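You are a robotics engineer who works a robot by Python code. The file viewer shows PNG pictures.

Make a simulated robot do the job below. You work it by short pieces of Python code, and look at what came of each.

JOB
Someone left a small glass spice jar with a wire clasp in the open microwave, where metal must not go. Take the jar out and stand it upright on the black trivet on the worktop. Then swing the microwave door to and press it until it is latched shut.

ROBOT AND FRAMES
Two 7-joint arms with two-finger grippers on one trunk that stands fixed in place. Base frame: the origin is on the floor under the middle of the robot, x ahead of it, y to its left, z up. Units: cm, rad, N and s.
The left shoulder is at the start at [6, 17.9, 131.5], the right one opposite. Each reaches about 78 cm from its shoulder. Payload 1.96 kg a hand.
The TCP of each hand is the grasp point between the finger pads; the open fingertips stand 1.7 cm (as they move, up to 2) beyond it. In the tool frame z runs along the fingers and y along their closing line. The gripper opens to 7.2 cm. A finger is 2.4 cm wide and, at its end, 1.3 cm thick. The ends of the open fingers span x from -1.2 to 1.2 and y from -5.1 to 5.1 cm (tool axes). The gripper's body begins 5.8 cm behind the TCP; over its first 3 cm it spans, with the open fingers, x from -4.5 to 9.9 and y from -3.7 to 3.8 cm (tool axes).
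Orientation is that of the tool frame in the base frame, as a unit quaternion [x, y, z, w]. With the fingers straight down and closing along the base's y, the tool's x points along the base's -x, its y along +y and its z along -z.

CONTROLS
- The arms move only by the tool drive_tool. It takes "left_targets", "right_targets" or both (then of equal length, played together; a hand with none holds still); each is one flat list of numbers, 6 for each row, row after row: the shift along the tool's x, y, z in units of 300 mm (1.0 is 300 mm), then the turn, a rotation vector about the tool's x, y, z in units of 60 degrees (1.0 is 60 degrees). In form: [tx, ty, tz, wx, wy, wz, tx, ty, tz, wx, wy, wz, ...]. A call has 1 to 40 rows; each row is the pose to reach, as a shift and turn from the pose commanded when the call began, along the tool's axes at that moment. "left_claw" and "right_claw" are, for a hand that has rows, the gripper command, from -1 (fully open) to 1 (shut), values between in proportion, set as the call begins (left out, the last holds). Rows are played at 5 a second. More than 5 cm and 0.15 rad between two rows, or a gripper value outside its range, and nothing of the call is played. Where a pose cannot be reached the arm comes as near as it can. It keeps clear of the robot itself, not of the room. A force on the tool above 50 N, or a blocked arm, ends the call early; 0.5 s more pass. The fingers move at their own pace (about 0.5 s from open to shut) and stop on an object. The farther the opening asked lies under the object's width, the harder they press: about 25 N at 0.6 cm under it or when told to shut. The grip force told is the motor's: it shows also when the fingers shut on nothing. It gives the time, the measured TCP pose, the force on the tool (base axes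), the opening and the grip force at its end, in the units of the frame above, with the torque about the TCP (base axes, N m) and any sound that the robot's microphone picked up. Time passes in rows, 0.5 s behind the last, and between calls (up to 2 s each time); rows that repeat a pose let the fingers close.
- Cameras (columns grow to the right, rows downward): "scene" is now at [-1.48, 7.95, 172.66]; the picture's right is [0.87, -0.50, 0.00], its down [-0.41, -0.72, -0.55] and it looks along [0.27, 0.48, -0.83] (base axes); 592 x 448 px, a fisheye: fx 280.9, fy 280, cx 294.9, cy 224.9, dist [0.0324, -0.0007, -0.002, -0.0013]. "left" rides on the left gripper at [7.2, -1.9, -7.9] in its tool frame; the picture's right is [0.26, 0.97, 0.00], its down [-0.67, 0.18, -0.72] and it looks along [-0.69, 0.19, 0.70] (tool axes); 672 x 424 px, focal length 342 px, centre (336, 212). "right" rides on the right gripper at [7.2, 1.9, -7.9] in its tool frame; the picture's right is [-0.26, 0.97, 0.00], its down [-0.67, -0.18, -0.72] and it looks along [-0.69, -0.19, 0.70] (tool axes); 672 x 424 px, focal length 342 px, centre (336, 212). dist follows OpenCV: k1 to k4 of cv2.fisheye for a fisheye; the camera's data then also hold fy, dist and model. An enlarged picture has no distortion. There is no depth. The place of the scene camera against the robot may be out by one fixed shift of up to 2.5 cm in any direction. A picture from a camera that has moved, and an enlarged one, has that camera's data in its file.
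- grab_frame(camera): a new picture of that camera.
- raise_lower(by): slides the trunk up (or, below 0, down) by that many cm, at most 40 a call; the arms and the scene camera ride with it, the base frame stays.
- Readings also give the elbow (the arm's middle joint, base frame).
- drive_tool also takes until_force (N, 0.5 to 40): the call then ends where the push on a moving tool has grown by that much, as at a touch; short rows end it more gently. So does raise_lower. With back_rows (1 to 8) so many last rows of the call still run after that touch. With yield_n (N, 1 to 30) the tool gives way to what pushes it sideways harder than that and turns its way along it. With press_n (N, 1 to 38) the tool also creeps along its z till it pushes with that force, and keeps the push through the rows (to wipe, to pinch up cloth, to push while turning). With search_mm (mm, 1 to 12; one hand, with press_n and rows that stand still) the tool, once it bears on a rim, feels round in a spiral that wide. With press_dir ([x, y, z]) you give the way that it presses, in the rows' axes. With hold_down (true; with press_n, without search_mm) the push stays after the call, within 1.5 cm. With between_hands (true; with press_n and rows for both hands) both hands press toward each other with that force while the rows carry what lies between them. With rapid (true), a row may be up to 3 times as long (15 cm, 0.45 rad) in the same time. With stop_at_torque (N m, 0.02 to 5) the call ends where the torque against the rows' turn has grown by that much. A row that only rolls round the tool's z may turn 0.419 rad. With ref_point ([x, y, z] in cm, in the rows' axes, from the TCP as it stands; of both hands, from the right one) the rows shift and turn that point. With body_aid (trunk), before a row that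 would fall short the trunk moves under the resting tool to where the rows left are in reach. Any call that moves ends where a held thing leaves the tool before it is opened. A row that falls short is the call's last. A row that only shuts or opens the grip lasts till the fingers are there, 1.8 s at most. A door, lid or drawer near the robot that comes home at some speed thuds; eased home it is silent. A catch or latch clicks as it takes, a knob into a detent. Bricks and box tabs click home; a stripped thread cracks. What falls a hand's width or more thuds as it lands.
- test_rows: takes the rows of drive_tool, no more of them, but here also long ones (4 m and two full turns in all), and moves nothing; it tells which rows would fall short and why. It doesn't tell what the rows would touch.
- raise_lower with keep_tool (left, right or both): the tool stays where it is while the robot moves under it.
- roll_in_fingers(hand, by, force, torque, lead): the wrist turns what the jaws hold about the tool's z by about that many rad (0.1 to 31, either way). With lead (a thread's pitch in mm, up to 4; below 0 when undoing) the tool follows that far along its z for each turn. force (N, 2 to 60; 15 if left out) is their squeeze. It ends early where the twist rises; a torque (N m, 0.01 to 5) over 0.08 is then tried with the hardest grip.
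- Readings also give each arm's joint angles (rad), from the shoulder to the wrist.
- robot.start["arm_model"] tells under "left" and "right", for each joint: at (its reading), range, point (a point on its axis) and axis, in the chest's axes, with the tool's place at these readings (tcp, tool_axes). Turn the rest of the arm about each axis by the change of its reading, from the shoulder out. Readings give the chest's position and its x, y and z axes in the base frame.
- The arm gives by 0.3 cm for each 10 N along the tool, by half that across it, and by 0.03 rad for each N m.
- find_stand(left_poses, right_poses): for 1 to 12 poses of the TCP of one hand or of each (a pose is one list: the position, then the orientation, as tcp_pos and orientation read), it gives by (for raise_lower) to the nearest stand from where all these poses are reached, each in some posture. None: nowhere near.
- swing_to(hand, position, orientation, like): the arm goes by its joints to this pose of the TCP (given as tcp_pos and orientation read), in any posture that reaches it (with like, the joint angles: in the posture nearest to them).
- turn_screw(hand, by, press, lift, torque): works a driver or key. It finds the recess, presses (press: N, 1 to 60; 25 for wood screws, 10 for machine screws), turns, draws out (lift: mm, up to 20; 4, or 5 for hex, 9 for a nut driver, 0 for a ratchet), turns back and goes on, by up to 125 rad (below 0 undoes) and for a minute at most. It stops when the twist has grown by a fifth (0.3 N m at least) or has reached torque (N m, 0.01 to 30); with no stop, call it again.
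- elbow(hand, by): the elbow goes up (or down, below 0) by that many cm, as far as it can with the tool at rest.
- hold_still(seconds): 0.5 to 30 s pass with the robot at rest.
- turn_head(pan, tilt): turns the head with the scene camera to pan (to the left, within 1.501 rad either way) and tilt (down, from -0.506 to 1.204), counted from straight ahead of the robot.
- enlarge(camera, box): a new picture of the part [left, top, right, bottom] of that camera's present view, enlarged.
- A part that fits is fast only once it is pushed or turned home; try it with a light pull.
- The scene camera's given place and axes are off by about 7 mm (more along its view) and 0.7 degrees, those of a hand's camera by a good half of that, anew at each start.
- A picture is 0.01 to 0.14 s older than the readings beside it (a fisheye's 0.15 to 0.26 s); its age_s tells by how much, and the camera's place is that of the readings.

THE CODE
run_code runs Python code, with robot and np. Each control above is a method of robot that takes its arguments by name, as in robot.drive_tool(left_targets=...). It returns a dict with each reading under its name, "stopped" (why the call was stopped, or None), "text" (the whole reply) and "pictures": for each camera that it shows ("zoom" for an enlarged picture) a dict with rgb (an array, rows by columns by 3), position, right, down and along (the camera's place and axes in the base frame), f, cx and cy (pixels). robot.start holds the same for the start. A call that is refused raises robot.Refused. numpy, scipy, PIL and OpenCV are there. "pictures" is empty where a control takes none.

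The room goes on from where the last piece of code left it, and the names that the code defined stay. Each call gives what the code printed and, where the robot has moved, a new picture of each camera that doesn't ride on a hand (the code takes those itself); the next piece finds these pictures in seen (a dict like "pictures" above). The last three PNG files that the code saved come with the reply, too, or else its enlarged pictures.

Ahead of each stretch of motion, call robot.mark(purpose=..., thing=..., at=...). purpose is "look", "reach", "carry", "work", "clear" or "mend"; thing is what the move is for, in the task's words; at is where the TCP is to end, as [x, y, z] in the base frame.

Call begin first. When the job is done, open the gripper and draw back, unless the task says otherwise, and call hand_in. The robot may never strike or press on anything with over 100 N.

Request:
begin()

```text
The code runs in /workdir/runs/start0.
time_s: 0.0
left_tcp_pos: [17.09, 50.91, 122.55]
left_orientation: [0.001, 1.0, -0.001, 0.0]
left_wrist_force: [-0.3, -0.7, -0.2]
left_moment: [0.01, 0.01, -0.01]
left_gripper_width: 7.22
left_finger_force: 0.1
left_joint angles: [1.152, 0.161, -0.103, 2.061, 0.021, 0.92, -1.267]
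left_elbow: [8.85, 25.16, 157.43]
right_tcp_pos: [33.85, 2.46, 123.73]
right_orientation: [-0.001, 1.0, 0.0, 0.0]
right_wrist_force: [0.4, 0.7, 0.7]
right_moment: [0.03, 0.01, 0.01]
right_gripper_width: 7.22
right_finger_force: 0.0
right_joint angles: [-0.443, 0.126, 0.188, 2.061, -0.03, 0.956, 0.649]
right_elbow: [11.68, -14.54, 157.79]
trunk travel left (down, up): [-86.0, 13.0]
chest position: [0.13, 0.1, 131.48]
chest axes: [[1.0, 0.0, -0.0006], [0.0, 1.0, -0.0013], [0.0006, 0.0013, 1.0]]
head pan, tilt: [1.052, 0.984]
at 0 s; pictures: scene
```

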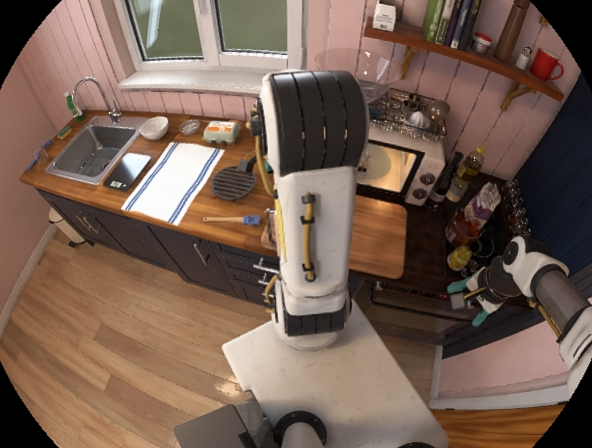

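```python
from PIL import Image
import json
print(robot.start.keys())
print(json.dumps(robot.start['arm_model'],default=lambda o:o.tolist()))
def save(p,name,scale=1):
    im=Image.fromarray(p['rgb'])
    if scale!=1: im=im.resize((int(im.width*scale),int(im.height*scale)),Image.LANCZOS)
    im.save(name)
L0=robot.grab_frame(camera='left')['pictures']['left']
R0=robot.grab_frame(camera='right')['pictures']['right']
S0=robot.grab_frame(camera='scene')['pictures']['scene']
save(L0,'l.png',1.5);save(R0,'r.png',1.5);save(S0,'s.png',2)
for p in (L0,R0,S0): print({k:v for k,v in p.items() if k!='rgb'})
```

```text
dict_keys(['stopped', 'text', 'time_s', 'left_tcp_pos', 'left_orientation', 'left_wrist_force', 'left_moment', 'left_gripper_width', 'left_finger_force', 'left_joint angles', 'left_elbow', 'right_tcp_pos', 'right_orientation', 'right_wrist_force', 'right_moment', 'right_gripper_width', 'right_finger_force', 'right_joint angles', 'right_elbow', 'trunk travel left (down, up)', 'chest position', 'chest axes', 'head pan, tilt', 'pictures', 'arm_model'])
{"left": {"at": [1.15244, 0.16005, -0.10297, 2.06193, 0.02059, 0.92049, -1.26676], "range": [[-2.25147, 2.25147], [-0.31416, 2.70526], [-2.56563, 2.56563], [0.03491, 2.56563], [-2.86234, 2.86234], [-2.00713, 0.95993], [-3.00197, 3.00197]], "point": [[5.93, 17.69, -9.93], [5.92, 17.68, 0.07], [6.44, 18.85, 8.06], [8.7, 24.82, 26.18], [11.79, 34.41, 22.88], [16.87, 50.59, 10.02], [16.88, 50.6, 3.02]], "axis": [[-0.0006, -0.0013, 1.0], [-0.9138, 0.4062, 0.0], [-0.0641, -0.1443, -0.9875], [-0.9502, 0.3113, 0.0162], [-0.2387, -0.7603, 0.6042], [-0.9541, 0.2995, -0.0002], [-0.0006, -0.0015, 1.0]], "slides": [false, false, false, false, false, false, false], "tcp": [16.88, 50.62, -8.78], "tool_axes": [[-1.0, 0.0001, -0.0006], [0.0001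, 1.0, 0.0015], [0.0006, 0.0015, -1.0]]}, "right": {"at": [-0.44384, 0.12566, 0.18937, 2.06211, -0.02932, 0.95627, 0.64856], "range": [[-2.25147, 2.25147], [-0.31416, 2.70526], [-2.56563, 2.56563], [0.03491, 2.56563], [-2.86234, 2.86234], [-2.00713, 0.95993], [-3.00197, 3.00197]], "point": [[5.93, -18.02, -9.98], [5.92, -18.03, 0.02], [6.83, -17.6, 8.05], [11.72, -14.58, 26.38], [19.9, -8.51, 23.44], [33.77, 2.01, 11.19], [33.77, 2.02, 4.19]], "axis": [[0.0006, 0.0013, -1.0], [-0.4294, 0.9031, 0.0009], [0.1126, 0.0525, 0.9922], [-0.5903, 0.8068, 0.0243], [0.6516, 0.4941, -0.5755], [-0.604, 0.7969, 0.0003], [0.0008, 0.001, -1.0]], "slides": [false, false, false, false, false, false, false], "tcp": [33.78, 2.03, -7.61], "tool_axes": [[-1.0, -0.0001, -0.0008], [-0.0001, 1.0, 0.001], [0.0008, 0.001, -1.0]]}}
{'position': array([  9.77,  49.04, 130.2 ]), 'right': array([-0.2615,  0.9652, -0.0014]), 'down': array([0.6748, 0.1837, 0.7148]), 'along': array([ 0.6902,  0.1859, -0.6993]), 'f': 341.6, 'cx': 336.0, 'cy': 212.0, 'age_s': 0.029}
{'position': array([ 26.74,   4.39, 131.6 ]), 'right': array([ 0.2624,  0.965 , -0.0037]), 'down': array([ 0.6756, -0.181 ,  0.7146]), 'along': array([ 0.6889, -0.1901, -0.6995]), 'f': 341.6, 'cx': 336.0, 'cy': 212.0, 'age_s': 0.031}
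{'position': array([ -1.48,   7.95, 172.66]), 'right': array([ 8.684e-01, -4.959e-01,  1.000e-04]), 'down': array([-0.4135, -0.7242, -0.5519]), 'along': array([ 0.2737,  0.4792, -0.8339]), 'f': 280.9, 'cx': 294.9, 'cy': 224.9, 'fy': 280.0, 'dist': array([ 0.0324, -0.0007, -0.002 , -0.0013]), 'model': 'fisheye', 'age_s': 0.195}
at 0 s; pictures: l.png, r.png, s.png
```

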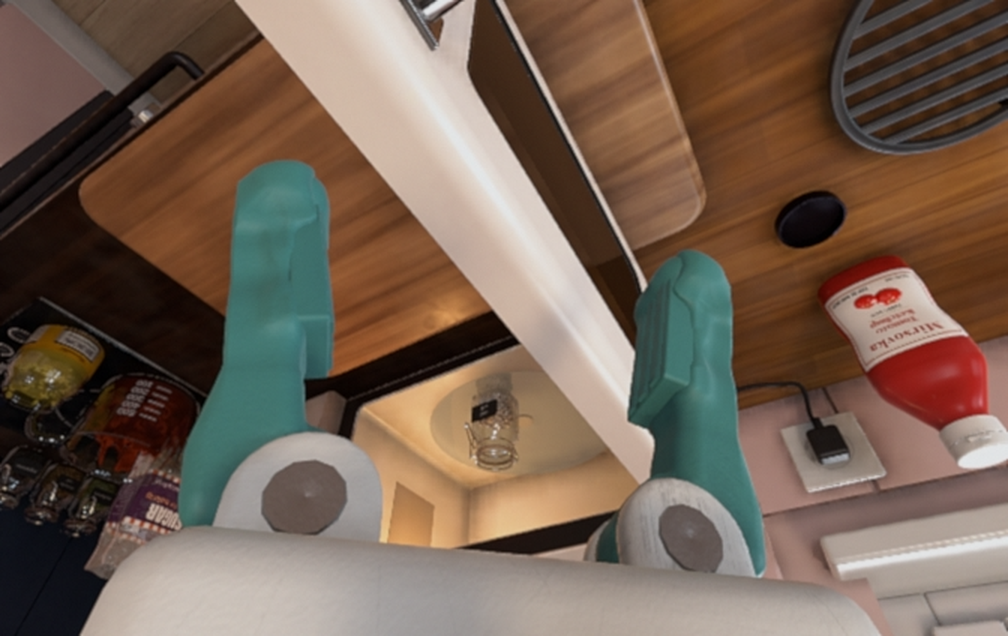

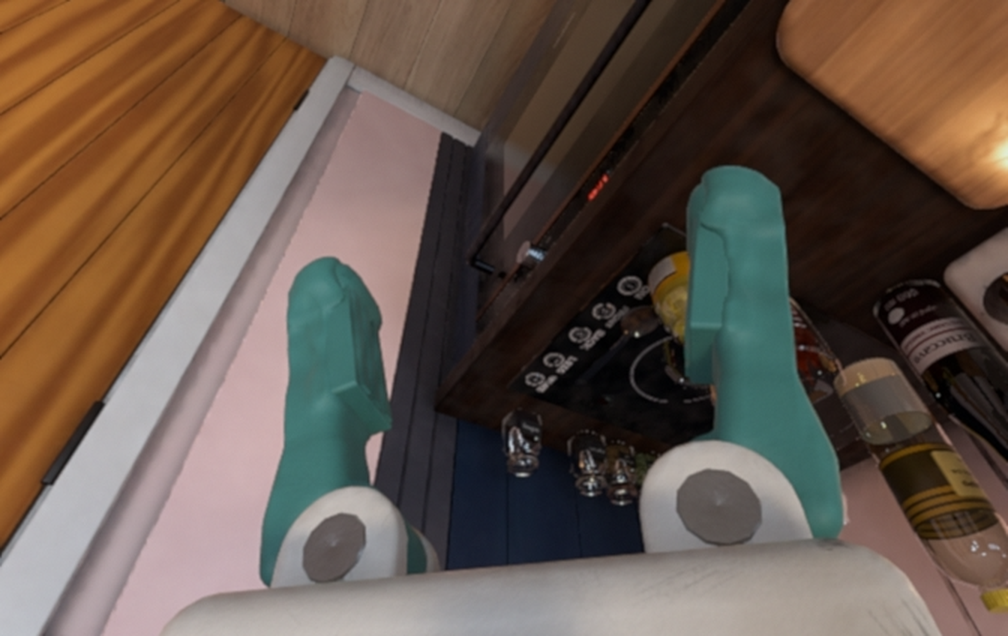

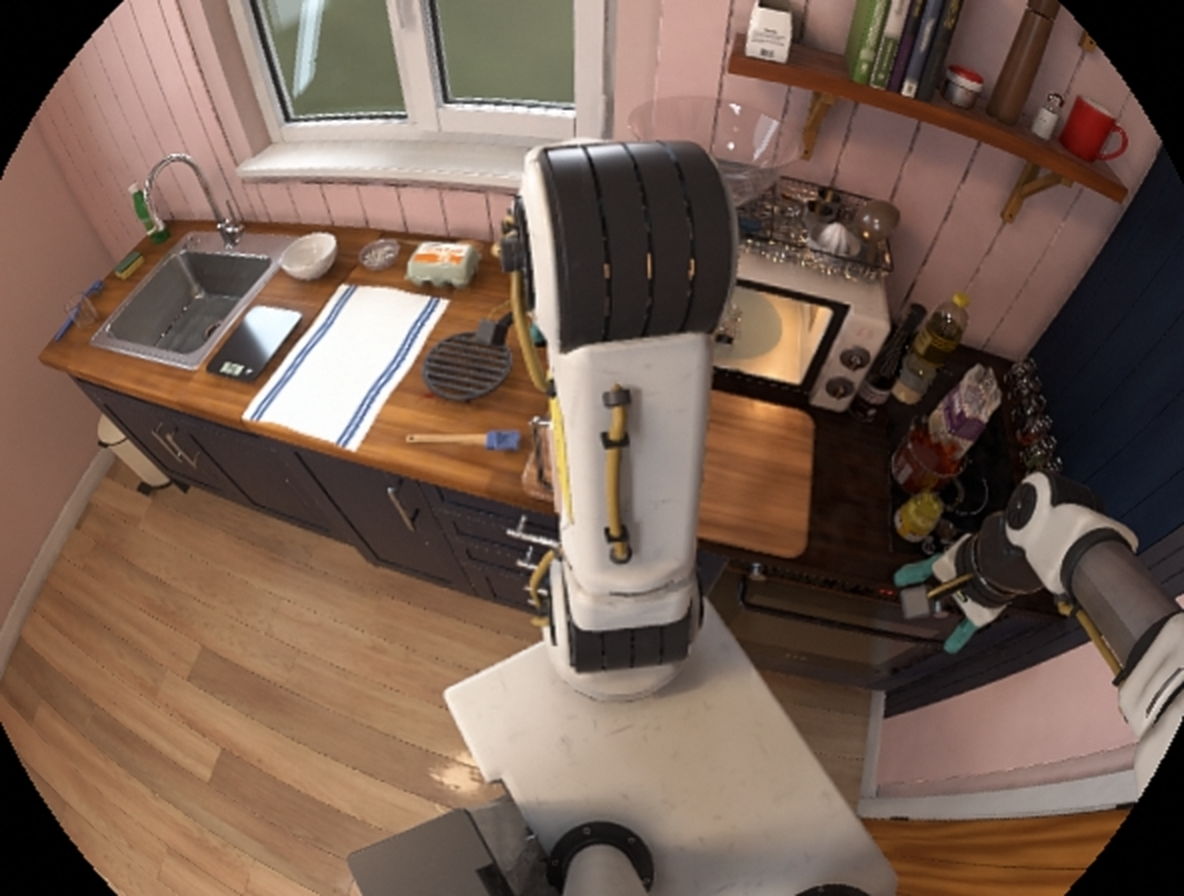

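```python
import cv2
from scipy.spatial.transform import Rotation as Rot
def ray(p,u,v):
    if p.get('model')=='fisheye':
        K=np.array([[p['f'],0,p['cx']],[0,p['fy'],p['cy']],[0,0,1.]])
        xd=(u-p['cx'])/p['f']; yd=(v-p['cy'])/p['fy']
        td=np.hypot(xd,yd); t=td; k=p['dist']
        for i in range(30):
            t=td/(1+k[0]*t**2+k[1]*t**4+k[2]*t**6+k[3]*t**8)
        s=np.sin(t)/max(td,1e-9)
        d=np.array([xd*s,yd*s,np.cos(t)])
    else:
        d=np.array([(u-p['cx'])/p['f'],(v-p['cy'])/p.get('fy',p['f']),1.])
    w=d[0]*np.array(p['right'])+d[1]*np.array(p['down'])+d[2]*np.array(p['along'])
    return np.array(p['position'],float),w/np.linalg.norm(w)
def onz(p,u,v,z):
    o,d=ray(p,u,v); return o+d*(z-o[2])/d[2]
def proj(p,X):
    X=np.array(X,float)-p['position']
    d=np.array([X@p['right'],X@p['down'],X@p['along']])
    if p.get('model')=='fisheye':
        r=np.hypot(d[0],d[1]); t=np.arctan2(r,d[2]);k=p['dist']
        td=t*(1+k[0]*t**2+k[1]*t**4+k[2]*t**6+k[3]*t**8)
        return np.array([p['cx']+p['f']*td*d[0]/r,p['cy']+p['fy']*td*d[1]/r])
    return np.array([p['cx']+p['f']*d[0]/d[2],p['cy']+p.get('fy',p['f'])*d[1]/d[2]])
def tri(*obs):
    A=np.zeros((3,3));b=np.zeros(3);rs=[ray(*o) for o in obs]
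    for o,d in rs:
        M=np.eye(3)-np.outer(d,d);A+=M;b+=M@o
    X=np.linalg.solve(A,b)
    return X.round(2),[round(float(np.linalg.norm(np.cross(X-o,d))),2) for o,d in rs]
def zoom(cam,box,name=None):
    p=robot.enlarge(camera=cam,box=box)['pictures']['zoom']
    if name: save(p,name)
    return p
Z1=zoom('scene',[335,110,455,230],'z1.png')
Z2=zoom('left',[230,200,440,380],'z2.png')
Z3=zoom('scene',[190,140,310,260],'z3.png')
for p in (Z1,Z2,Z3): print(p['rgb'].shape,{k:v for k,v in p.items() if k!='rgb'})
```

```text
(592, 592, 3) {'position': array([ -1.48,   7.95, 172.66]), 'right': array([ 8.684e-01, -4.959e-01,  1.000e-04]), 'down': array([-0.4135, -0.7242, -0.5519]), 'along': array([ 0.2737,  0.4792, -0.8339]), 'f': 1119.3, 'cx': -161.1, 'cy': 555.5, 'age_s': 0.195}
(424, 672, 3) {'position': array([  9.77,  49.04, 130.2 ]), 'right': array([-0.2615,  0.9652, -0.0014]), 'down': array([0.6748, 0.1837, 0.7148]), 'along': array([ 0.6902,  0.1859, -0.6993]), 'f': 804.6, 'cx': 338.4, 'cy': 28.3, 'age_s': 0.029}
(592, 592, 3) {'position': array([ -1.48,   7.95, 172.66]), 'right': array([ 8.684e-01, -4.959e-01,  1.000e-04]), 'down': array([-0.4135, -0.7242, -0.5519]), 'along': array([ 0.2737,  0.4792, -0.8339]), 'f': 1293.3, 'cx': 519.9, 'cy': 421.7, 'age_s': 0.195}
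at 0 s; pictures: z1.png, z2.png, z3.png
```

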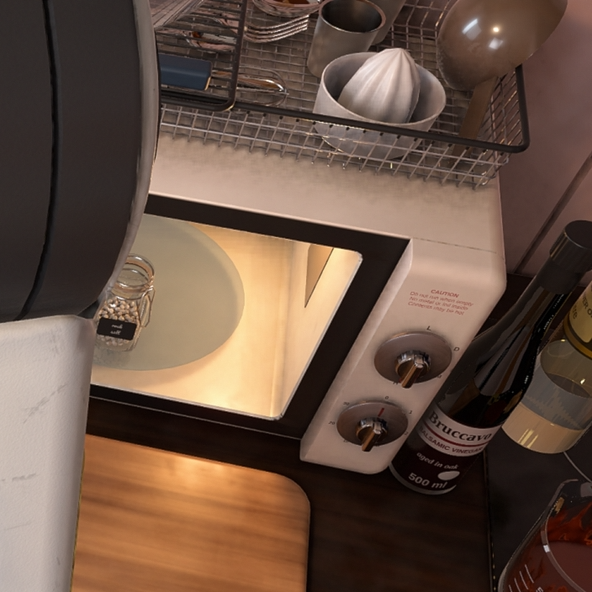

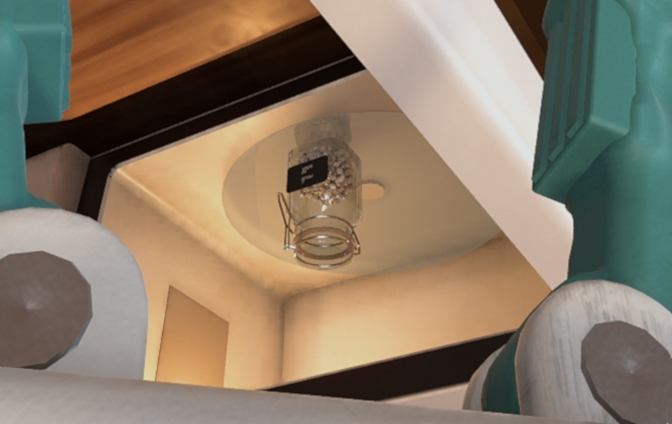

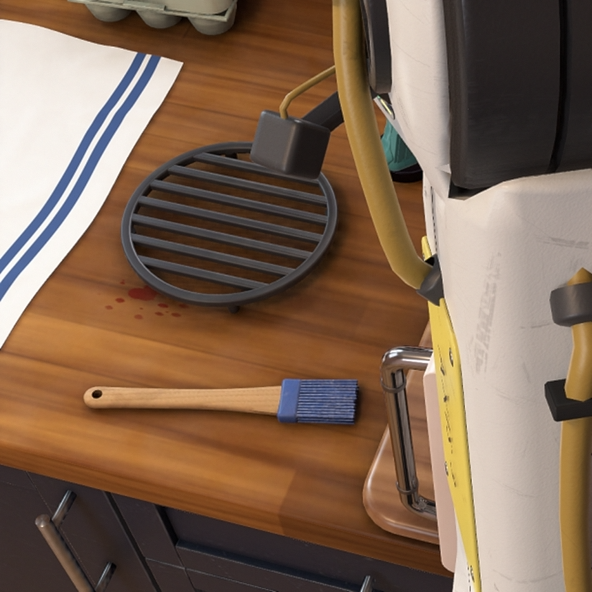

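```python
print('jar top',tri((Z1,134,270),(Z2,325,252)))
print('cavity front right bottom',tri((Z1,279,418),(Z2,113,166)))
print('board corner',tri((S0,403,207),(R0,975/1.5,208/1.5)))
print('board corner front',tri((S0,401,276),(L0,80/1.5,190/1.5),(R0,780/1.5,45/1.5)))
Z4=zoom('left',[500,0,672,170],'z1.png')
Z5=zoom('left',[285,240,375,325],'z2.png')
Z6=zoom('left',[140,0,480,215],'z3.png')
```

```text
jar top (array([ 60.28,  61.92, 101.88]), [0.4, 0.4])
cavity front right bottom (array([66.66, 45.96, 93.5 ]), [0.62, 0.62])
board corner (array([68.75, 43.45, 86.26]), [0.34, 0.34])
board corner front (array([43.85, 19.91, 91.69]), [1.07, 1.32, 0.27])
at 0 s; pictures: z1.png, z2.png, z3.png
```

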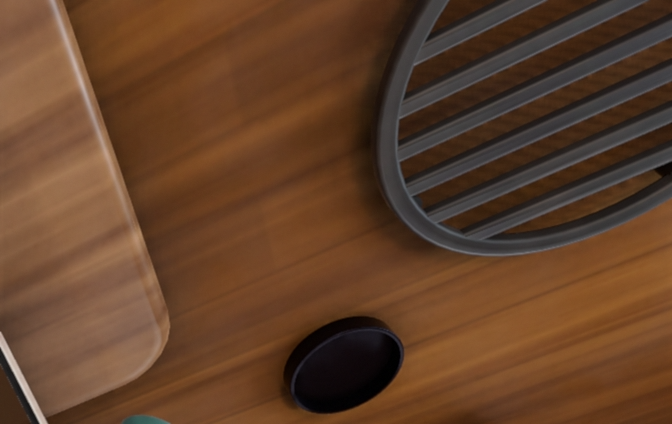

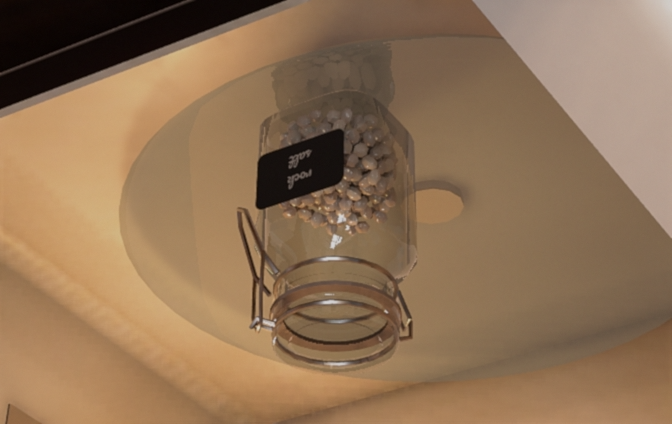

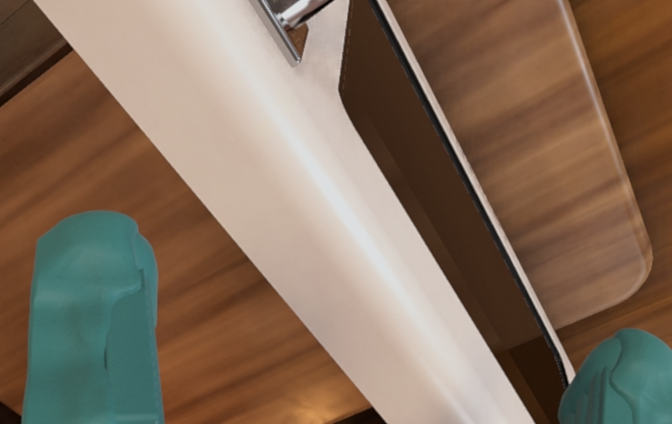

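```python
def projN(p,X):
    X=np.array(X,float)-p['position']
    d=np.stack([X@p['right'],X@p['down'],X@p['along']],-1)
    if p.get('model')=='fisheye':
        r=np.hypot(d[...,0],d[...,1])+1e-9; t=np.arctan2(r,d[...,2]);k=p['dist']
        td=t*(1+k[0]*t**2+k[1]*t**4+k[2]*t**6+k[3]*t**8)
        return np.stack([p['cx']+p['f']*td*d[...,0]/r,p['cy']+p['fy']*td*d[...,1]/r],-1)
    z=np.where(d[...,2]>0.1,d[...,2],1e-6)
    return np.stack([p['cx']+p['f']*d[...,0]/z,p['cy']+p.get('fy',p['f'])*d[...,1]/z],-1)
a=onz(S0,40/2,357/2,90);b=onz(S0,540/2,508/2,90);c=onz(S0,880/2,583/2,90)
print(a,b,c, np.degrees(np.arctan2(*(a-b)[[1,0]])),np.degrees(np.arctan2(*(b-c)[[1,0]])))
a=onz(Z3,0,462,90);b=onz(Z3,450,573,90);print(a,b,np.degrees(np.arctan2(*(a-b)[[1,0]])))
# microwave front directions
a=onz(Z1,150,194,115);b=onz(Z1,411,238,115);print(a,b,np.degrees(np.arctan2(*(a-b)[[1,0]])))
a=onz(Z1,92,384,93.5);b=onz(Z1,276,419,93.5);print(a,b,np.degrees(np.arctan2(*(a-b)[[1,0]])))
a=onz(Z2,364,69,93.5);b=onz(Z2,117,164,93.5);print(a,b,np.degrees(np.arctan2(*(a-b)[[1,0]])))
```

```text
[-103.68154689  168.68364655   90.        ] [12.71116674 49.45807287 90.        ] [54.4158491   8.26657006 90.        ] 134.31116083509963 135.35469239689436
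[-10.05323002  71.65712196  90.        ] [14.93206638 46.70807225 90.        ] 135.04159025792862
[ 55.56324952  58.54245582 115.        ] [ 69.59306276  44.65574506 115.        ] 135.2937004738313
[54.87243691 58.45037978 93.5       ] [67.01161482 46.55765514 93.5       ] 135.5875621929356
[49.39338605 61.54116182 93.5       ] [65.35460567 45.94909424 93.5       ] 135.67029115321841
at 0 s; pictures: none, as the robot has not moved
```

```python
ANG=np.radians(45.4)
U=np.array([np.cos(ANG),np.sin(ANG),0]);V=np.array([-np.sin(ANG),np.cos(ANG),0]);Zv=np.array([0,0,1.])
RW=np.stack([U,V,Zv],1)
def W(u,v,z): return u*U+v*V+z*Zv
def w(X): return (np.array(X)@RW).round(2)
def ortho(p,z,ur=(30,120),vr=(-50,70),s=8,name=None,grid=10):
    us=np.arange(ur[1],ur[0],-1/s);vs=np.arange(vr[1],vr[0],-1/s)
    X=us[:,None,None]*U+vs[None,:,None]*V+z*Zv
    uv=projN(p,X).astype(np.float32)
    im=cv2.remap(p['rgb'],uv[...,0],uv[...,1],cv2.INTER_CUBIC)
    im=np.ascontiguousarray(im)
    for u in range(int(np.ceil(ur[0]/grid))*grid,int(ur[1])+1,grid):
        y=int((ur[1]-u)*s);cv2.line(im,(0,y),(im.shape[1],y),(0,255,255),1);cv2.putText(im,str(u),(2,y-2),0,0.45,(255,255,0),1)
    for v in range(int(np.ceil(vr[0]/grid))*grid,int(vr[1])+1,grid):
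        x=int((vr[1]-v)*s);cv2.line(im,(x,0),(x,im.shape[0]),(0,255,255),1);cv2.putText(im,str(v),(x+2,12),0,0.45,(255,255,0),1)
    if name: Image.fromarray(im).save(name)
    return im
ortho(S0,90,name='z1.png');ortho(L0,90,name='z2.png');ortho(R0,90,name='z3.png');
```

```text
at 0 s; pictures: z1.png, z2.png, z3.png
```

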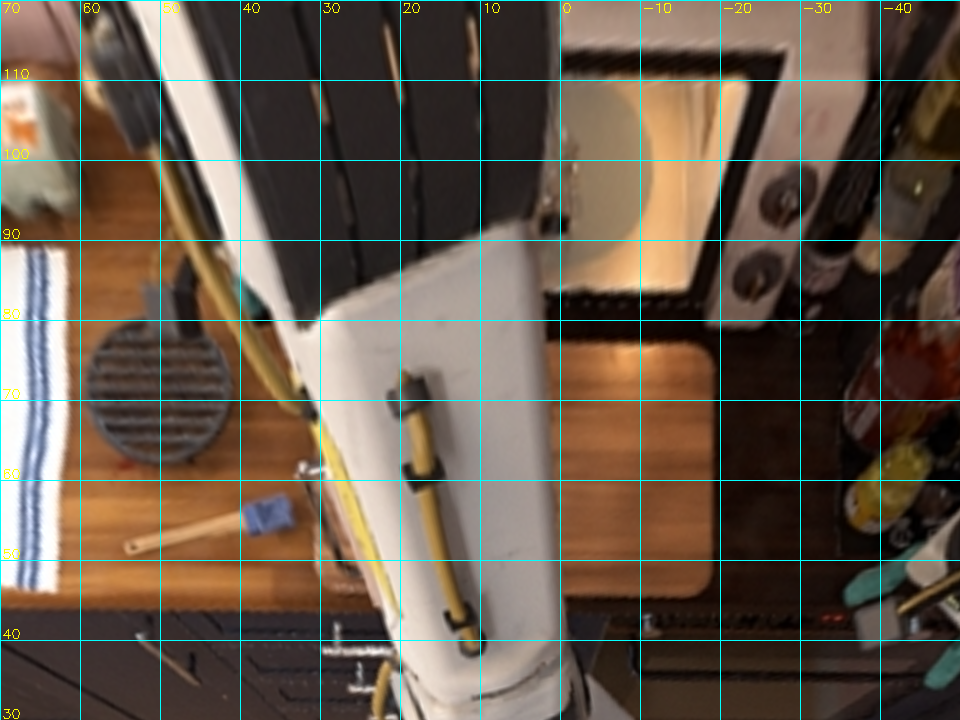

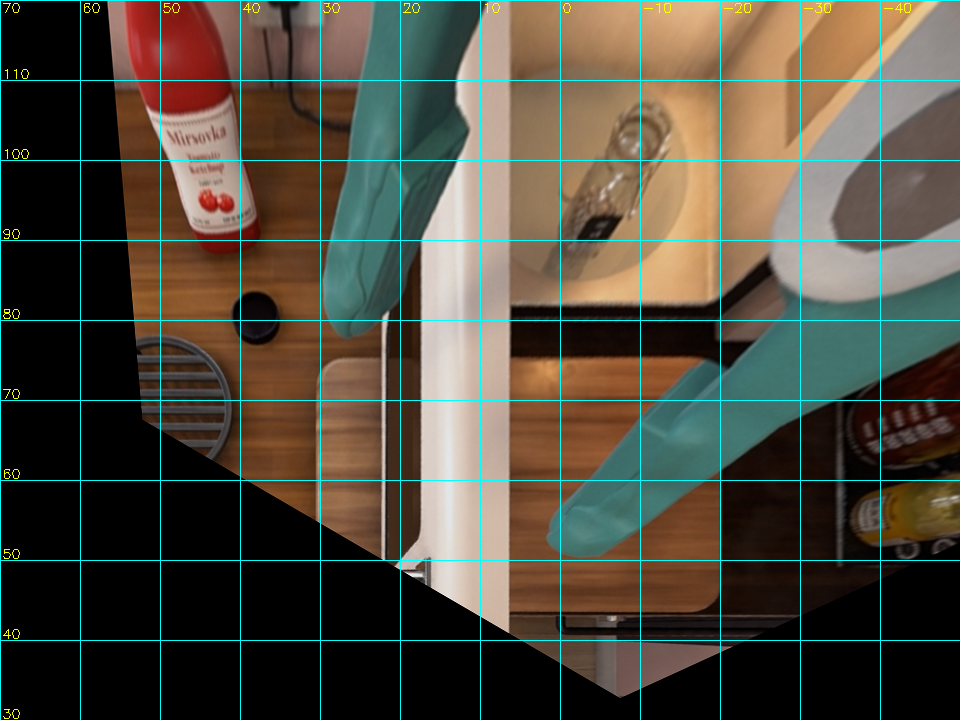

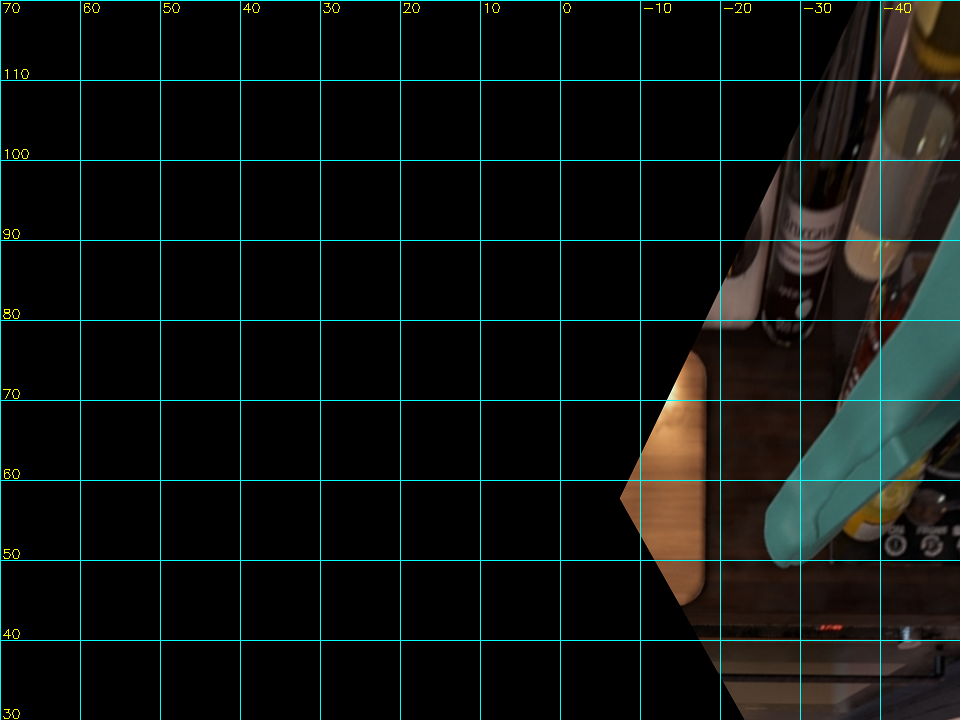

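```python
def onu(p,px,py,u):
    o,d=ray(p,px,py); return w(o+d*(u-o@U)/(d@U))
def onv(p,px,py,v):
    o,d=ray(p,px,py); return w(o+d*(v-o@V)/(d@V))
print(w([66.66,45.96,93.5]),w([60.28,61.92,101.88]),w(L0['position']),w(S0['position']))
for uu in (79,79.5,80.5):
    print(uu,'scene: cav BR',onu(Z1,281,420,uu),'cav TR',onu(Z1,365,252,uu),'frame TR',onu(Z1,411,238,uu),'frame BR',onu(Z1,300,439,uu))
    print('   left: cav BR',onu(Z2,111,165,uu),'cav top',onu(Z2,270,392,uu),onu(Z2,514,331,uu),'frame top',onu(Z2,375,396,uu),onu(Z2,468,381,uu),'frame bottom',onu(Z2,90,157,uu))
AM=robot.start['arm_model']
def fk(q,side='left',chest=None,axes=None):
    m=AM[side]; P=np.array(m['point']);A=np.array(m['axis']);dq=np.array(q)-np.array(m['at'])
    R=np.eye(3);t=np.zeros(3);pts=[]
    for i in range(7):
        pts.append(R@P[i]+t)
        Ri=Rot.from_rotvec(A[i]/np.linalg.norm(A[i])*dq[i]).as_matrix()
        t=R@(P[i]-Ri@P[i])+t;R=R@Ri
    c=np.array(robot.start['chest position']) if chest is None else np.array(chest)
    T=np.array(m['tool_axes']).T
    return R@np.array(m['tcp'])+t+c,R@T,np.array(pts)+c
q0=robot.start['left_joint angles'];print(fk(q0))
def tool(yaw=0,pitch=0,roll=0):
    # yaw deg from +u toward +v, pitch deg down, camera (tool x) up at roll 0
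    y=np.radians(yaw);p=np.radians(pitch)
    h=np.cos(y)*U+np.sin(y)*V
    z=np.cos(p)*h-np.sin(p)*Zv; x=np.sin(p)*h+np.cos(p)*Zv
    R=np.stack([x,np.cross(z,x),z],1)
    return R@Rot.from_rotvec([0,0,np.radians(roll)]).as_matrix()
from scipy.optimize import least_squares
RG=np.array(AM['left']['range'])
def ik(X,R,qs,dz=0,wq=0.02):
    c=np.array(robot.start['chest position'])+[0,0,dz]
    def f(q):
        x,r,_=fk(q,chest=c)
        return np.r_[x-X,30*Rot.from_matrix(r@R.T).as_rotvec(),wq*(q-qs)]
    s=least_squares(f,np.clip(qs,RG[:,0]+.021,RG[:,1]-.021),bounds=(RG[:,0]+.02,RG[:,1]-.02))
    return s.x,np.linalg.norm(s.fun[:6]),fk(s.x,chest=c)[2]
rng=np.random.default_rng(0)
for dz in (0,-10,-20):
    print('dz',dz)
    for k in range(14):
        q,e,pts=ik(W(86.4,.5,98),tool(0,12),rng.uniform(RG[:,0],RG[:,1]),dz)
        if e<0.3: print(q.round(2),round(e,2),w(pts[3]))
def pose(X,R): return list(map(float,X))+list(map(float,Rot.from_matrix(R).as_quat()))
print(robot.find_stand(left_poses=[pose(W(86.4,.5,98),tool(0,12)),pose(W(70,50,95),tool(0,12)),pose(W(66,20,124),tool(0,12))])['text'])
```

```text
[ 79.53 -15.19  93.5 ] [ 86.41   0.56 101.88] [ 41.78  27.48 130.2 ] [  4.62   6.64 172.66]
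79 scene: cav BR [ 79.   -15.12  94.75] cav TR [ 79.   -15.07 114.34] frame TR [ 79.   -17.65 116.26] frame BR [ 79.   -17.47  92.79]
   left: cav BR [ 79.   -15.38  92.97] cav top [ 79.     1.42 113.68] [ 79.   15.6 113.4] frame top [ 79.     7.89 115.06] [ 79.    12.95 115.28] frame bottom [ 79.   -18.12  91.22]
79.5 scene: cav BR [ 79.5  -15.27  94.23] cav TR [ 79.5  -15.22 113.95] frame TR [ 79.5  -17.82 115.88] frame BR [ 79.5  -17.63  92.25]
   left: cav BR [ 79.5  -15.96  92.47] cav top [ 79.5    1.07 113.46] [ 79.5   15.44 113.18] frame top [ 79.5    7.62 114.86] [ 79.5   12.76 115.07] frame bottom [ 79.5  -18.73  90.7 ]
80.5 scene: cav BR [ 80.5  -15.56  93.18] cav TR [ 80.5  -15.51 113.16] frame TR [ 80.5  -18.14 115.12] frame BR [ 80.5  -17.95  91.18]
   left: cav BR [ 80.5  -17.11  91.47] cav top [ 80.5    0.37 113.02] [ 80.5   15.12 112.73] frame top [ 80.5    7.1  114.45] [ 80.5   12.37 114.67] frame bottom [ 80.5  -19.96  89.65]
(array([ 17.03919265,  50.74555224, 122.69236726]), array([[-9.99999593e-01,  5.17019932e-04,  9.57487770e-04],
       [ 5.17925976e-04,  9.99999215e-01,  1.88722200e-03],
       [-9.56660833e-04,  1.88765732e-03, -9.99999066e-01]]), array([[  6.06      ,  17.79      , 121.55      ],
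       [  6.05000132,  17.78000176, 131.55      ],
       [  6.57360667,  18.95670495, 139.53878008],
       [  8.84314318,  24.94146156, 157.65271925],
       [ 11.93688908,  34.53020468, 154.35257657],
       [ 17.02247101,  50.70827054, 141.49234945],
       [ 17.03497333,  50.72098006, 134.49235787]]))
dz 0
dz -10
[ 1.18  1.93  1.47  0.93  2.84  0.58 -1.36] 0.0 [ 41.49  14.4  111.69]
[ 0.89  1.5   0.49  0.93  0.09 -0.63  2.58] 0.0 [ 44.08   9.09 120.5 ]
[ 0.17  1.73 -1.1   0.93  0.52 -0.39 -2.36] 0.0 [ 40.16  -4.68 115.67]
[ 0.35  2.37 -2.55  0.93 -0.3  -0.24 -0.11] 0.0 [ 36.6    1.06 104.17]
[ 0.11  1.93 -1.46  0.93  0.48 -0.3  -1.9 ] 0.0 [ 38.61  -5.01 111.78]
[ 0.42  1.49 -0.44  0.93  0.4  -0.53 -2.98] 0.0 [ 42.77  -0.24 120.73]
[ 1.18  2.03  1.64  0.93 -0.36 -0.56  1.64] 0.0 [ 40.79  14.14 109.95]
[ 0.39  1.5  -0.51  0.93  0.42 -0.52 -2.92] 0.0 [ 42.53  -0.91 120.37]
[ 1.17  2.07  1.72  0.93 -0.38 -0.54  1.58] 0.0 [ 40.45  13.91 109.17]
[ 0.83  1.47  0.37  0.93  0.13 -0.63  2.67] 0.0 [ 44.11   7.94 121.02]
[ 1.11  2.22  2.06  0.93  2.68  0.48 -1.83] 0.0 [ 39.17  12.32 106.46]
[ 0.38  1.51 -0.52  0.93 -2.72  0.52  0.23] 0.0 [ 42.5   -0.99 120.32]
[ 0.52  1.45 -0.24  0.93 -2.8   0.56 -0.  ] 0.0 [ 43.34   1.71 121.45]
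dz -20
[ 0.98  2.31  2.55  1.16 -0.2  -0.63  0.64] 0.0 [38.81 10.46 95.57]
[ 0.59  1.13 -0.09  1.16 -2.84  0.52 -0.15] 0.06 [ 42.33   3.26 119.92]
[ 0.58  1.13 -0.1   1.16 -2.84  0.51 -0.14] 0.06 [ 42.31   3.15 119.91]
[ 0.98  2.31  2.55  1.16 -0.2  -0.63  0.64] 0.0 [38.81 10.46 95.57]
[ 1.15  1.38  0.94  1.16  0.18 -0.65  2.08] 0.0 [ 43.09  14.91 114.68]
[ 1.18  1.43  1.03  1.16  0.16 -0.65  2.  ] 0.0 [ 43.    15.6  113.67]
[ 0.29  2.3  -2.53  1.16  2.84  0.52  2.98] 0.06 [37.17 -0.6  95.64]
[ 0.05  2.05 -1.94  1.16 -0.24 -0.44 -0.75] 0.0 [ 37.23  -5.95 100.22]
[ 0.28  1.24 -0.64  1.16  0.24 -0.44 -2.72] 0.0 [ 40.96  -3.01 117.65]
[ 1.28  1.76  1.52  1.16  0.03 -0.68  1.51] 0.0 [ 41.9   17.56 106.3 ]
[ 0.18  2.23 -2.3   1.16 -0.29 -0.49 -0.37] 0.0 [37.08 -2.78 96.94]
by: -30.0
at 0 s; pictures: scene
```

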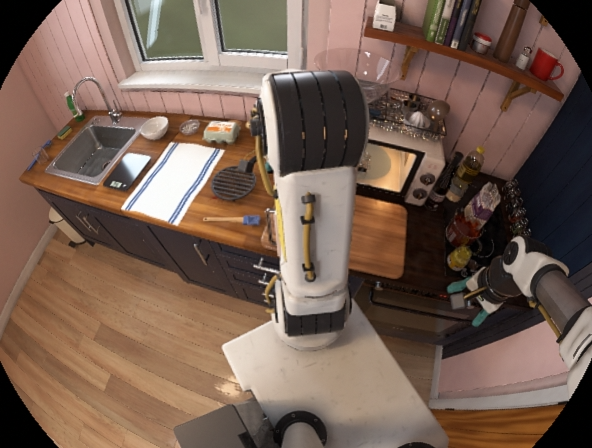

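```python
for px in [(424,375),(431,355),(440,560),(452,572)]:
    print(px,'v=22.6',onv(Z3,*px,22.6),'z115.3',w(onz(Z3,*px,115.3)),'z91',w(onz(Z3,*px,91)))
for vv in (25,26,27): print('handle',onv(Z3,392,362,vv),onv(Z3,410,503,vv))
def boxd(P,lo,hi): return np.linalg.norm(np.maximum(0,np.maximum(np.array(lo)-P,P-np.array(hi))),axis=-1)
def chain(q,chest):
    x,R,p=fk(q,chest=chest)
    nodes=[p[1],p[3],p[4],p[5],p[6],x-5.8*R[:,2]]
    P=np.concatenate([np.linspace(a,b,15) for a,b in zip(nodes[:-1],nodes[1:])]+[np.linspace(p[3],p[5],20)])
    return P@RW
def doorclear(q,chest):
    P=chain(q,chest)
    return min(boxd(P,[38,19.5,90],[79,23,115.6]).min(),boxd(P,[41,23,93],[45,27.5,113]).min())
C0=np.array(robot.start['chest position'])
for pitch in (30,38):
  for dz in (-5,-10,-15):
    q,e,pts=ik(W(86.4,.5,97.5),tool(0,pitch,180),np.array([.7,1,0,1,0,0,0.]),dz)
    print('grasp',pitch,dz,q.round(2),round(e,2),w(pts[3]),round(doorclear(q,C0+[0,0,dz]),1))
    for yaw in (0,20,35):
        q,e,pts=ik(W(69,49,94.5),tool(yaw,pitch,180),np.array([1.6,1,0,1,0,0,0.]),dz)
        print('   trivet',yaw,q.round(2),round(e,2),w(pts[3]),round(doorclear(q,C0+[0,0,dz]),1))
```

```text
(424, 375) v=22.6 [ 43.88  22.6  113.86] z115.3 [ 42.92  22.21 115.3 ] z91 [59.14 28.81 91.  ]
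(431, 355) v=22.6 [ 45.23  22.6  113.97] z115.3 [ 44.31  22.24 115.3 ] z91 [61.12 28.85 91.  ]
(440, 560) v=22.6 [43.22 22.6  92.76] z115.3 [ 32.33  18.1  115.3 ] z91 [44.07 22.95 91.  ]
(452, 572) v=22.6 [45.26 22.6  87.05] z115.3 [ 31.85  17.33 115.3 ] z91 [43.38 21.86 91.  ]
handle [ 45.15  25.   112.57] [44.88 25.   96.8 ]
handle [ 47.35  26.   109.3 ] [47.07 26.   92.67]
handle [ 49.56  27.   106.02] [49.26 27.   88.54]
grasp 30 -5 [ 0.51  1.58 -0.37  0.69  0.41 -0.12  0.06] 0.0 [ 43.15   1.85 123.12] 18.1
   trivet 0 [ 1.6   1.85 -0.3   0.24 -1.5  -0.77  1.37] 0.12 [ 33.48  27.05 116.09] 5.4
   trivet 20 [ 1.58  1.52  0.06  0.87 -0.99 -0.42  0.67] 0.0 [ 36.09  27.36 124.49] 7.0
   trivet 35 [ 1.53  1.48  0.09  0.97 -0.15 -0.35  0.  ] 0.0 [ 37.32  26.15 125.65] 5.6
grasp 30 -10 [ 0.51  1.39 -0.31  0.88  0.31 -0.13  0.07] 0.0 [ 43.23   1.51 123.28] 17.6
   trivet 0 [ 1.46  1.55 -0.48  0.71 -1.21 -0.87  1.2 ] 0.0 [ 37.1   26.24 119.08] 4.6
   trivet 20 [ 1.68  1.35  0.22  1.05 -1.04 -0.35  0.56] 0.0 [ 34.54  28.73 124.13] 7.6
   trivet 35 [ 1.53  1.31  0.1   1.13 -0.13 -0.33 -0.01] 0.0 [ 36.98  26.15 125.36] 5.5
grasp 30 -15 [ 0.5   1.24 -0.3   0.99  0.24 -0.09  0.1 ] 0.0 [ 42.64   1.38 122.26] 17.0
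   trivet 0 [ 2.06  1.57  1.04  0.88 -0.03  0.43 -1.39] 0.0 [ 27.92  33.   114.9 ] 11.7
   trivet 20 [ 1.99  1.35  0.76  1.17 -0.62 -0.08 -0.32] 0.0 [ 28.97  32.33 119.94] 9.4
   trivet 35 [ 1.54  1.15  0.11  1.24 -0.12 -0.29 -0.02] 0.0 [ 36.2   25.71 124.36] 4.9
grasp 38 -5 [ 0.56  1.59 -0.31  0.57  0.09  0.11  0.3 ] 0.0 [ 43.34   2.9  122.8 ] 17.4
   trivet 0 [ 1.69  1.82  0.49  0.24  0.52  0.68 -1.48] 0.23 [ 34.12  27.01 117.09] 5.2
   trivet 20 [ 1.87  1.64  0.78  0.83 -0.38  0.07 -0.66] 0.0 [ 31.6   30.69 122.36] 8.7
   trivet 35 [ 1.54  1.46  0.12  0.92 -0.12 -0.14 -0.05] 0.0 [ 37.21  26.29 126.17] 6.7
grasp 38 -10 [ 0.54  1.39 -0.27  0.78  0.1   0.1   0.23] 0.0 [ 43.45   2.35 123.1 ] 17.1
   trivet 0 [ 1.89  1.6   0.81  0.66  0.1   0.52 -1.35] 0.0 [ 31.47  30.93 118.3 ] 9.1
   trivet 20 [ 1.89  1.45  0.69  1.   -0.37  0.06 -0.54] 0.0 [ 31.18  31.33 122.26] 9.1
   trivet 35 [ 1.54  1.29  0.12  1.07 -0.1  -0.12 -0.05] 0.0 [ 36.91  26.14 125.76] 6.5
grasp 38 -15 [ 0.54  1.25 -0.24  0.88  0.07  0.14  0.22] 0.0 [ 42.93   2.39 122.01] 16.3
   trivet 0 [ 1.95  1.46  0.82  0.82  0.03  0.5  -1.24] 0.0 [ 30.2   31.9  117.24] 10.0
   trivet 20 [ 1.9   1.29  0.65  1.1  -0.3   0.08 -0.5 ] 0.0 [ 30.75  31.09 121.41] 8.8
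   trivet 35 [ 1.54  1.15  0.12  1.17 -0.08 -0.07 -0.06] 0.0 [ 36.19  25.61 124.59] 5.8
at 0 s; pictures: none, as the robot has not moved
```

```python
Z7=zoom('scene',[345,148,381,184],'z1.png')
Z8=zoom('left',[295,250,365,320])
Image.fromarray(Z8['rgb']).resize((1344,848),Image.LANCZOS).save('z2.png')
print({k:v for k,v in Z8.items() if k!='rgb'})
def doorclear(q,chest):
    P=chain(q,chest)
    return min(boxd(P,[42.8,19.5,90],[79,22.8,115.6]).min(),boxd(P,[45,23,93],[48,27,112.5]).min())
for pitch in (30,38):
  for dz in (-5,-10):
    for yaw in (10,20,35):
      for q3 in (-.3,0,.5):
        q,e,pts=ik(W(69,49,94.5),tool(yaw,pitch,180),np.array([1.6,1.4,q3,1,0,0,0.]),dz,wq=np.array([.001,.001,.5,.001,.001,.001,.001]))
        print(pitch,dz,'trivet',yaw,q.round(2),round(e,2),w(pts[3]),round(doorclear(q,C0+[0,0,dz]),1))
```

```text
{'position': array([  9.77,  49.04, 130.2 ]), 'right': array([-0.2615,  0.9652, -0.0014]), 'down': array([0.6748, 0.1837, 0.7148]), 'along': array([ 0.6902,  0.1859, -0.6993]), 'f': 2069.0, 'cx': 372.3, 'cy': -230.2, 'age_s': 0.029}
30 -5 trivet 10 [ 1.48  1.62 -0.3   0.71 -1.12 -0.65  1.05] 0.0 [ 36.92  26.06 122.07] 7.3
30 -5 trivet 10 [ 1.6   1.6  -0.    0.71 -1.38 -0.55  1.  ] 0.0 [ 35.41  27.69 122.4 ] 8.7
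30 -5 trivet 10 [ 1.8   1.65  0.5   0.71 -1.93 -0.38  1.03] 0.0 [ 32.55  29.85 121.47] 10.4
30 -5 trivet 20 [ 1.41  1.54 -0.3   0.87 -0.82 -0.54  0.88] 0.0 [ 38.4   24.68 124.06] 6.3
30 -5 trivet 20 [ 1.56  1.52  0.    0.87 -0.97 -0.44  0.7 ] 0.0 [ 36.49  26.95 124.5 ] 7.8
30 -5 trivet 20 [ 1.8   1.58  0.5   0.87 -1.19 -0.25  0.4 ] 0.0 [ 32.77  30.03 123.25] 9.7
30 -5 trivet 35 [ 1.31  1.5  -0.3   0.97 -0.24 -0.38  0.52] 0.0 [ 39.97  22.56 125.19] 4.5
30 -5 trivet 35 [ 1.47  1.48  0.    0.97 -0.18 -0.35  0.13] 0.0 [ 38.01  25.33 125.7 ] 5.9
30 -5 trivet 35 [ 1.74  1.54  0.5   0.97 -0.   -0.33 -0.59] 0.0 [ 34.03  29.19 124.26] 7.5
30 -10 trivet 10 [ 1.45  1.42 -0.3   0.93 -1.13 -0.68  1.04] 0.0 [ 37.71  25.7  122.34] 7.0
30 -10 trivet 10 [ 1.6   1.4  -0.    0.93 -1.36 -0.55  0.97] 0.0 [ 35.61  27.9  122.79] 8.9
30 -10 trivet 10 [ 1.85  1.46  0.5   0.93  1.29  0.34 -2.16] 0.0 [ 31.72  31.   121.52] 11.3
30 -10 trivet 20 [ 1.39  1.36 -0.3   1.05 -0.86 -0.55  0.9 ] 0.0 [ 38.76  24.22 123.9 ] 5.9
30 -10 trivet 20 [ 1.56  1.34  0.    1.05 -0.97 -0.44  0.71] 0.0 [ 36.44  26.9  124.42] 7.7
30 -10 trivet 20 [ 1.83  1.41  0.5   1.05 -1.07 -0.22  0.32] 0.0 [ 32.06  30.73 122.94] 10.1
30 -10 trivet 35 [ 1.29  1.33 -0.3   1.13 -0.31 -0.38  0.56] 0.0 [ 40.07  22.06 124.86] 4.2
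30 -10 trivet 35 [ 1.47  1.3   0.    1.13 -0.18 -0.34  0.14] 0.0 [ 37.8   25.17 125.42] 5.7
30 -10 trivet 35 [ 1.77  1.38  0.5   1.13  0.12 -0.33 -0.66] 0.0 [ 33.4   29.7  123.82] 7.7
38 -5 trivet 10 [ 1.48  1.59 -0.3   0.67  1.71  0.58 -1.79] 0.0 [ 37.12  25.97 122.65] 7.7
38 -5 trivet 10 [ 1.59  1.58  0.    0.67  1.4   0.48 -1.79] 0.0 [ 35.78  27.44 122.95] 8.9
38 -5 trivet 10 [ 1.77  1.62  0.5   0.67  0.7   0.34 -1.59] 0.0 [ 33.27  29.46 122.11] 10.3
38 -5 trivet 20 [ 1.41  1.52 -0.3   0.83 -1.19 -0.43  1.23] 0.0 [ 38.46  24.68 124.65] 7.2
38 -5 trivet 20 [ 1.55  1.5   0.    0.83  1.73  0.32 -2.  ] 0.0 [ 36.73  26.75 125.06] 8.4
38 -5 trivet 20 [ 1.77  1.56  0.5   0.83  1.08  0.12 -1.84] 0.0 [ 33.41  29.65 123.92] 9.8
38 -5 trivet 35 [ 1.32  1.48 -0.3   0.92 -0.7  -0.22  0.95] 0.0 [ 39.86  22.77 125.78] 5.7
38 -5 trivet 35 [ 1.47  1.46  0.    0.92 -0.37 -0.15  0.32] 0.0 [ 38.05  25.3  126.25] 6.9
38 -5 trivet 35 [ 1.72  1.52  0.5   0.92  0.58 -0.18 -1.13] 0.0 [ 34.48  28.89 124.94] 8.2
38 -10 trivet 10 [ 1.45  1.4  -0.3   0.88 -1.44 -0.6   1.33] 0.0 [ 37.82  25.54 122.82] 7.5
38 -10 trivet 10 [ 1.59  1.38  0.    0.88  1.42  0.48 -1.81] 0.0 [ 35.91  27.57 123.24] 9.0
38 -10 trivet 10 [ 1.82  1.44  0.5   0.88  0.7   0.3  -1.56] 0.0 [ 32.44  30.51 122.08] 11.0
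38 -10 trivet 20 [ 1.39  1.35 -0.3   1.   -1.24 -0.45  1.26] 0.0 [ 38.73  24.18 124.37] 6.8
38 -10 trivet 20 [ 1.55  1.32  0.    1.    1.71  0.32 -1.97] 0.0 [ 36.61  26.65 124.85] 8.2
38 -10 trivet 20 [ 1.8   1.39  0.5   1.    1.01  0.09 -1.74] 0.0 [ 32.68  30.26 123.5 ] 10.1
38 -10 trivet 35 [ 1.3   1.31 -0.3   1.07 -0.81 -0.22  1.04] 0.0 [ 39.9   22.24 125.32] 5.4
38 -10 trivet 35 [ 1.47  1.29  0.    1.07 -0.42 -0.13  0.37] 0.0 [ 37.79  25.09 125.83] 6.7
38 -10 trivet 35 [ 1.75  1.36  0.5   1.07  0.75 -0.19 -1.26] 0.0 [ 33.8   29.31 124.38] 8.3
at 0 s; pictures: z1.png, z2.png
```

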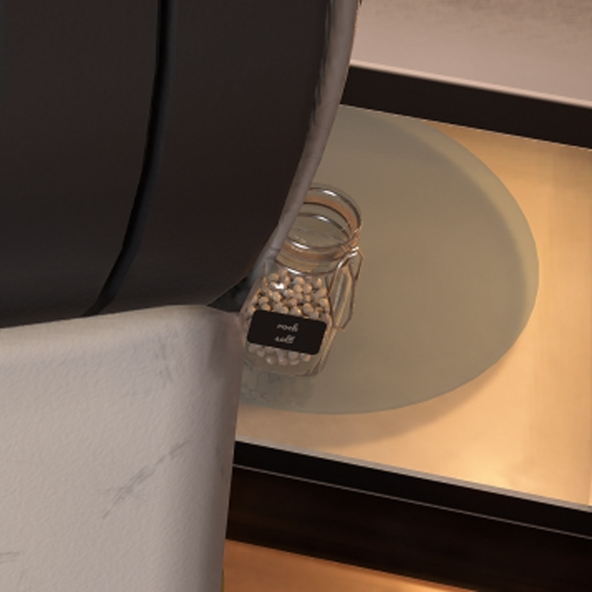

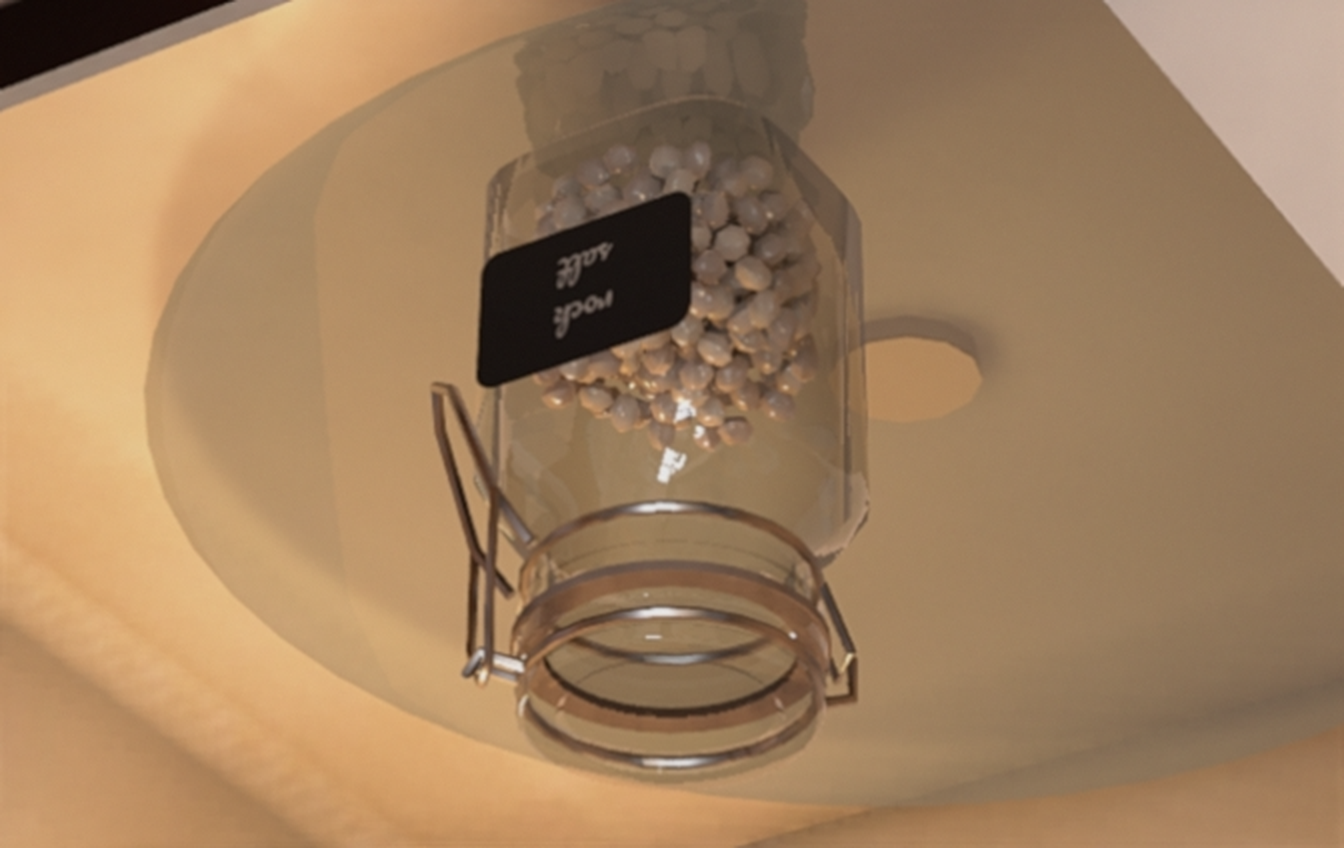

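```python
def yaw_of(p,a,b,z):
    A=w(onz(p,*a,z));B=w(onz(p,*b,z));d=B-A
    return A,B,np.degrees(np.arctan2(-d[0],d[1])).round(1),np.linalg.norm(d).round(2)
print(yaw_of(Z8,(490/2,256/2),(682/2,191/2),96))
print(yaw_of(Z8,(490/2,387/2),(680/2,324/2),98))
print(yaw_of(Z7,(324,321),(256,309),98))
print(yaw_of(Z7,(315,355),(250,343),96))
for nm,a,b in [('label TR',(327,321),(477,390)),('label TL',(253,309),(690,321)),('label BR',(318,356),(484,257)),('label BL',(246,342),(692,188)),('lever',(341,327),(440,385))]:
    X,e=tri((Z7,*a),(Z8,b[0]/2,b[1]/2));print(nm,w(X),e)
for px in [(488,178),(520,158),(695,95),(765,113),(858,212)]: print(w(onz(Z8,px[0]/2,px[1]/2,94.5)))
for px in [(514,640),(830,640)]: print(w(onz(Z8,px[0]/2,px[1]/2,101.3)))
```

```text
(array([82.83, -0.75, 96.  ]), array([82.84,  2.45, 96.  ]), np.float64(-0.2), np.float64(3.2))
(array([83.12, -0.83, 98.  ]), array([83.11,  2.29, 98.  ]), np.float64(0.2), np.float64(3.12))
(array([84.44, -0.62, 98.  ]), array([84.4 ,  2.57, 98.  ]), np.float64(0.7), np.float64(3.19))
(array([84.2 , -0.66, 96.  ]), array([84.19,  2.44, 96.  ]), np.float64(0.2), np.float64(3.1))
label TR [83.17 -0.76 98.56] [0.49, 0.49]
label TL [83.21  2.66 98.48] [0.45, 0.45]
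label BR [83.22 -0.82 96.26] [0.48, 0.48]
label BL [83.35  2.58 96.18] [0.47, 0.47]
lever [83.28 -1.47 98.2 ] [0.52, 0.52]
[82.94 -0.94 94.5 ]
[82.76 -0.26 94.5 ]
[82.73  2.72 94.5 ]
[83.6   3.37 94.5 ]
[86.41  3.34 94.5 ]
[ 84.33  -1.05 101.3 ]
[ 86.51   2.7  101.3 ]
at 0 s; pictures: none, as the robot has not moved
```

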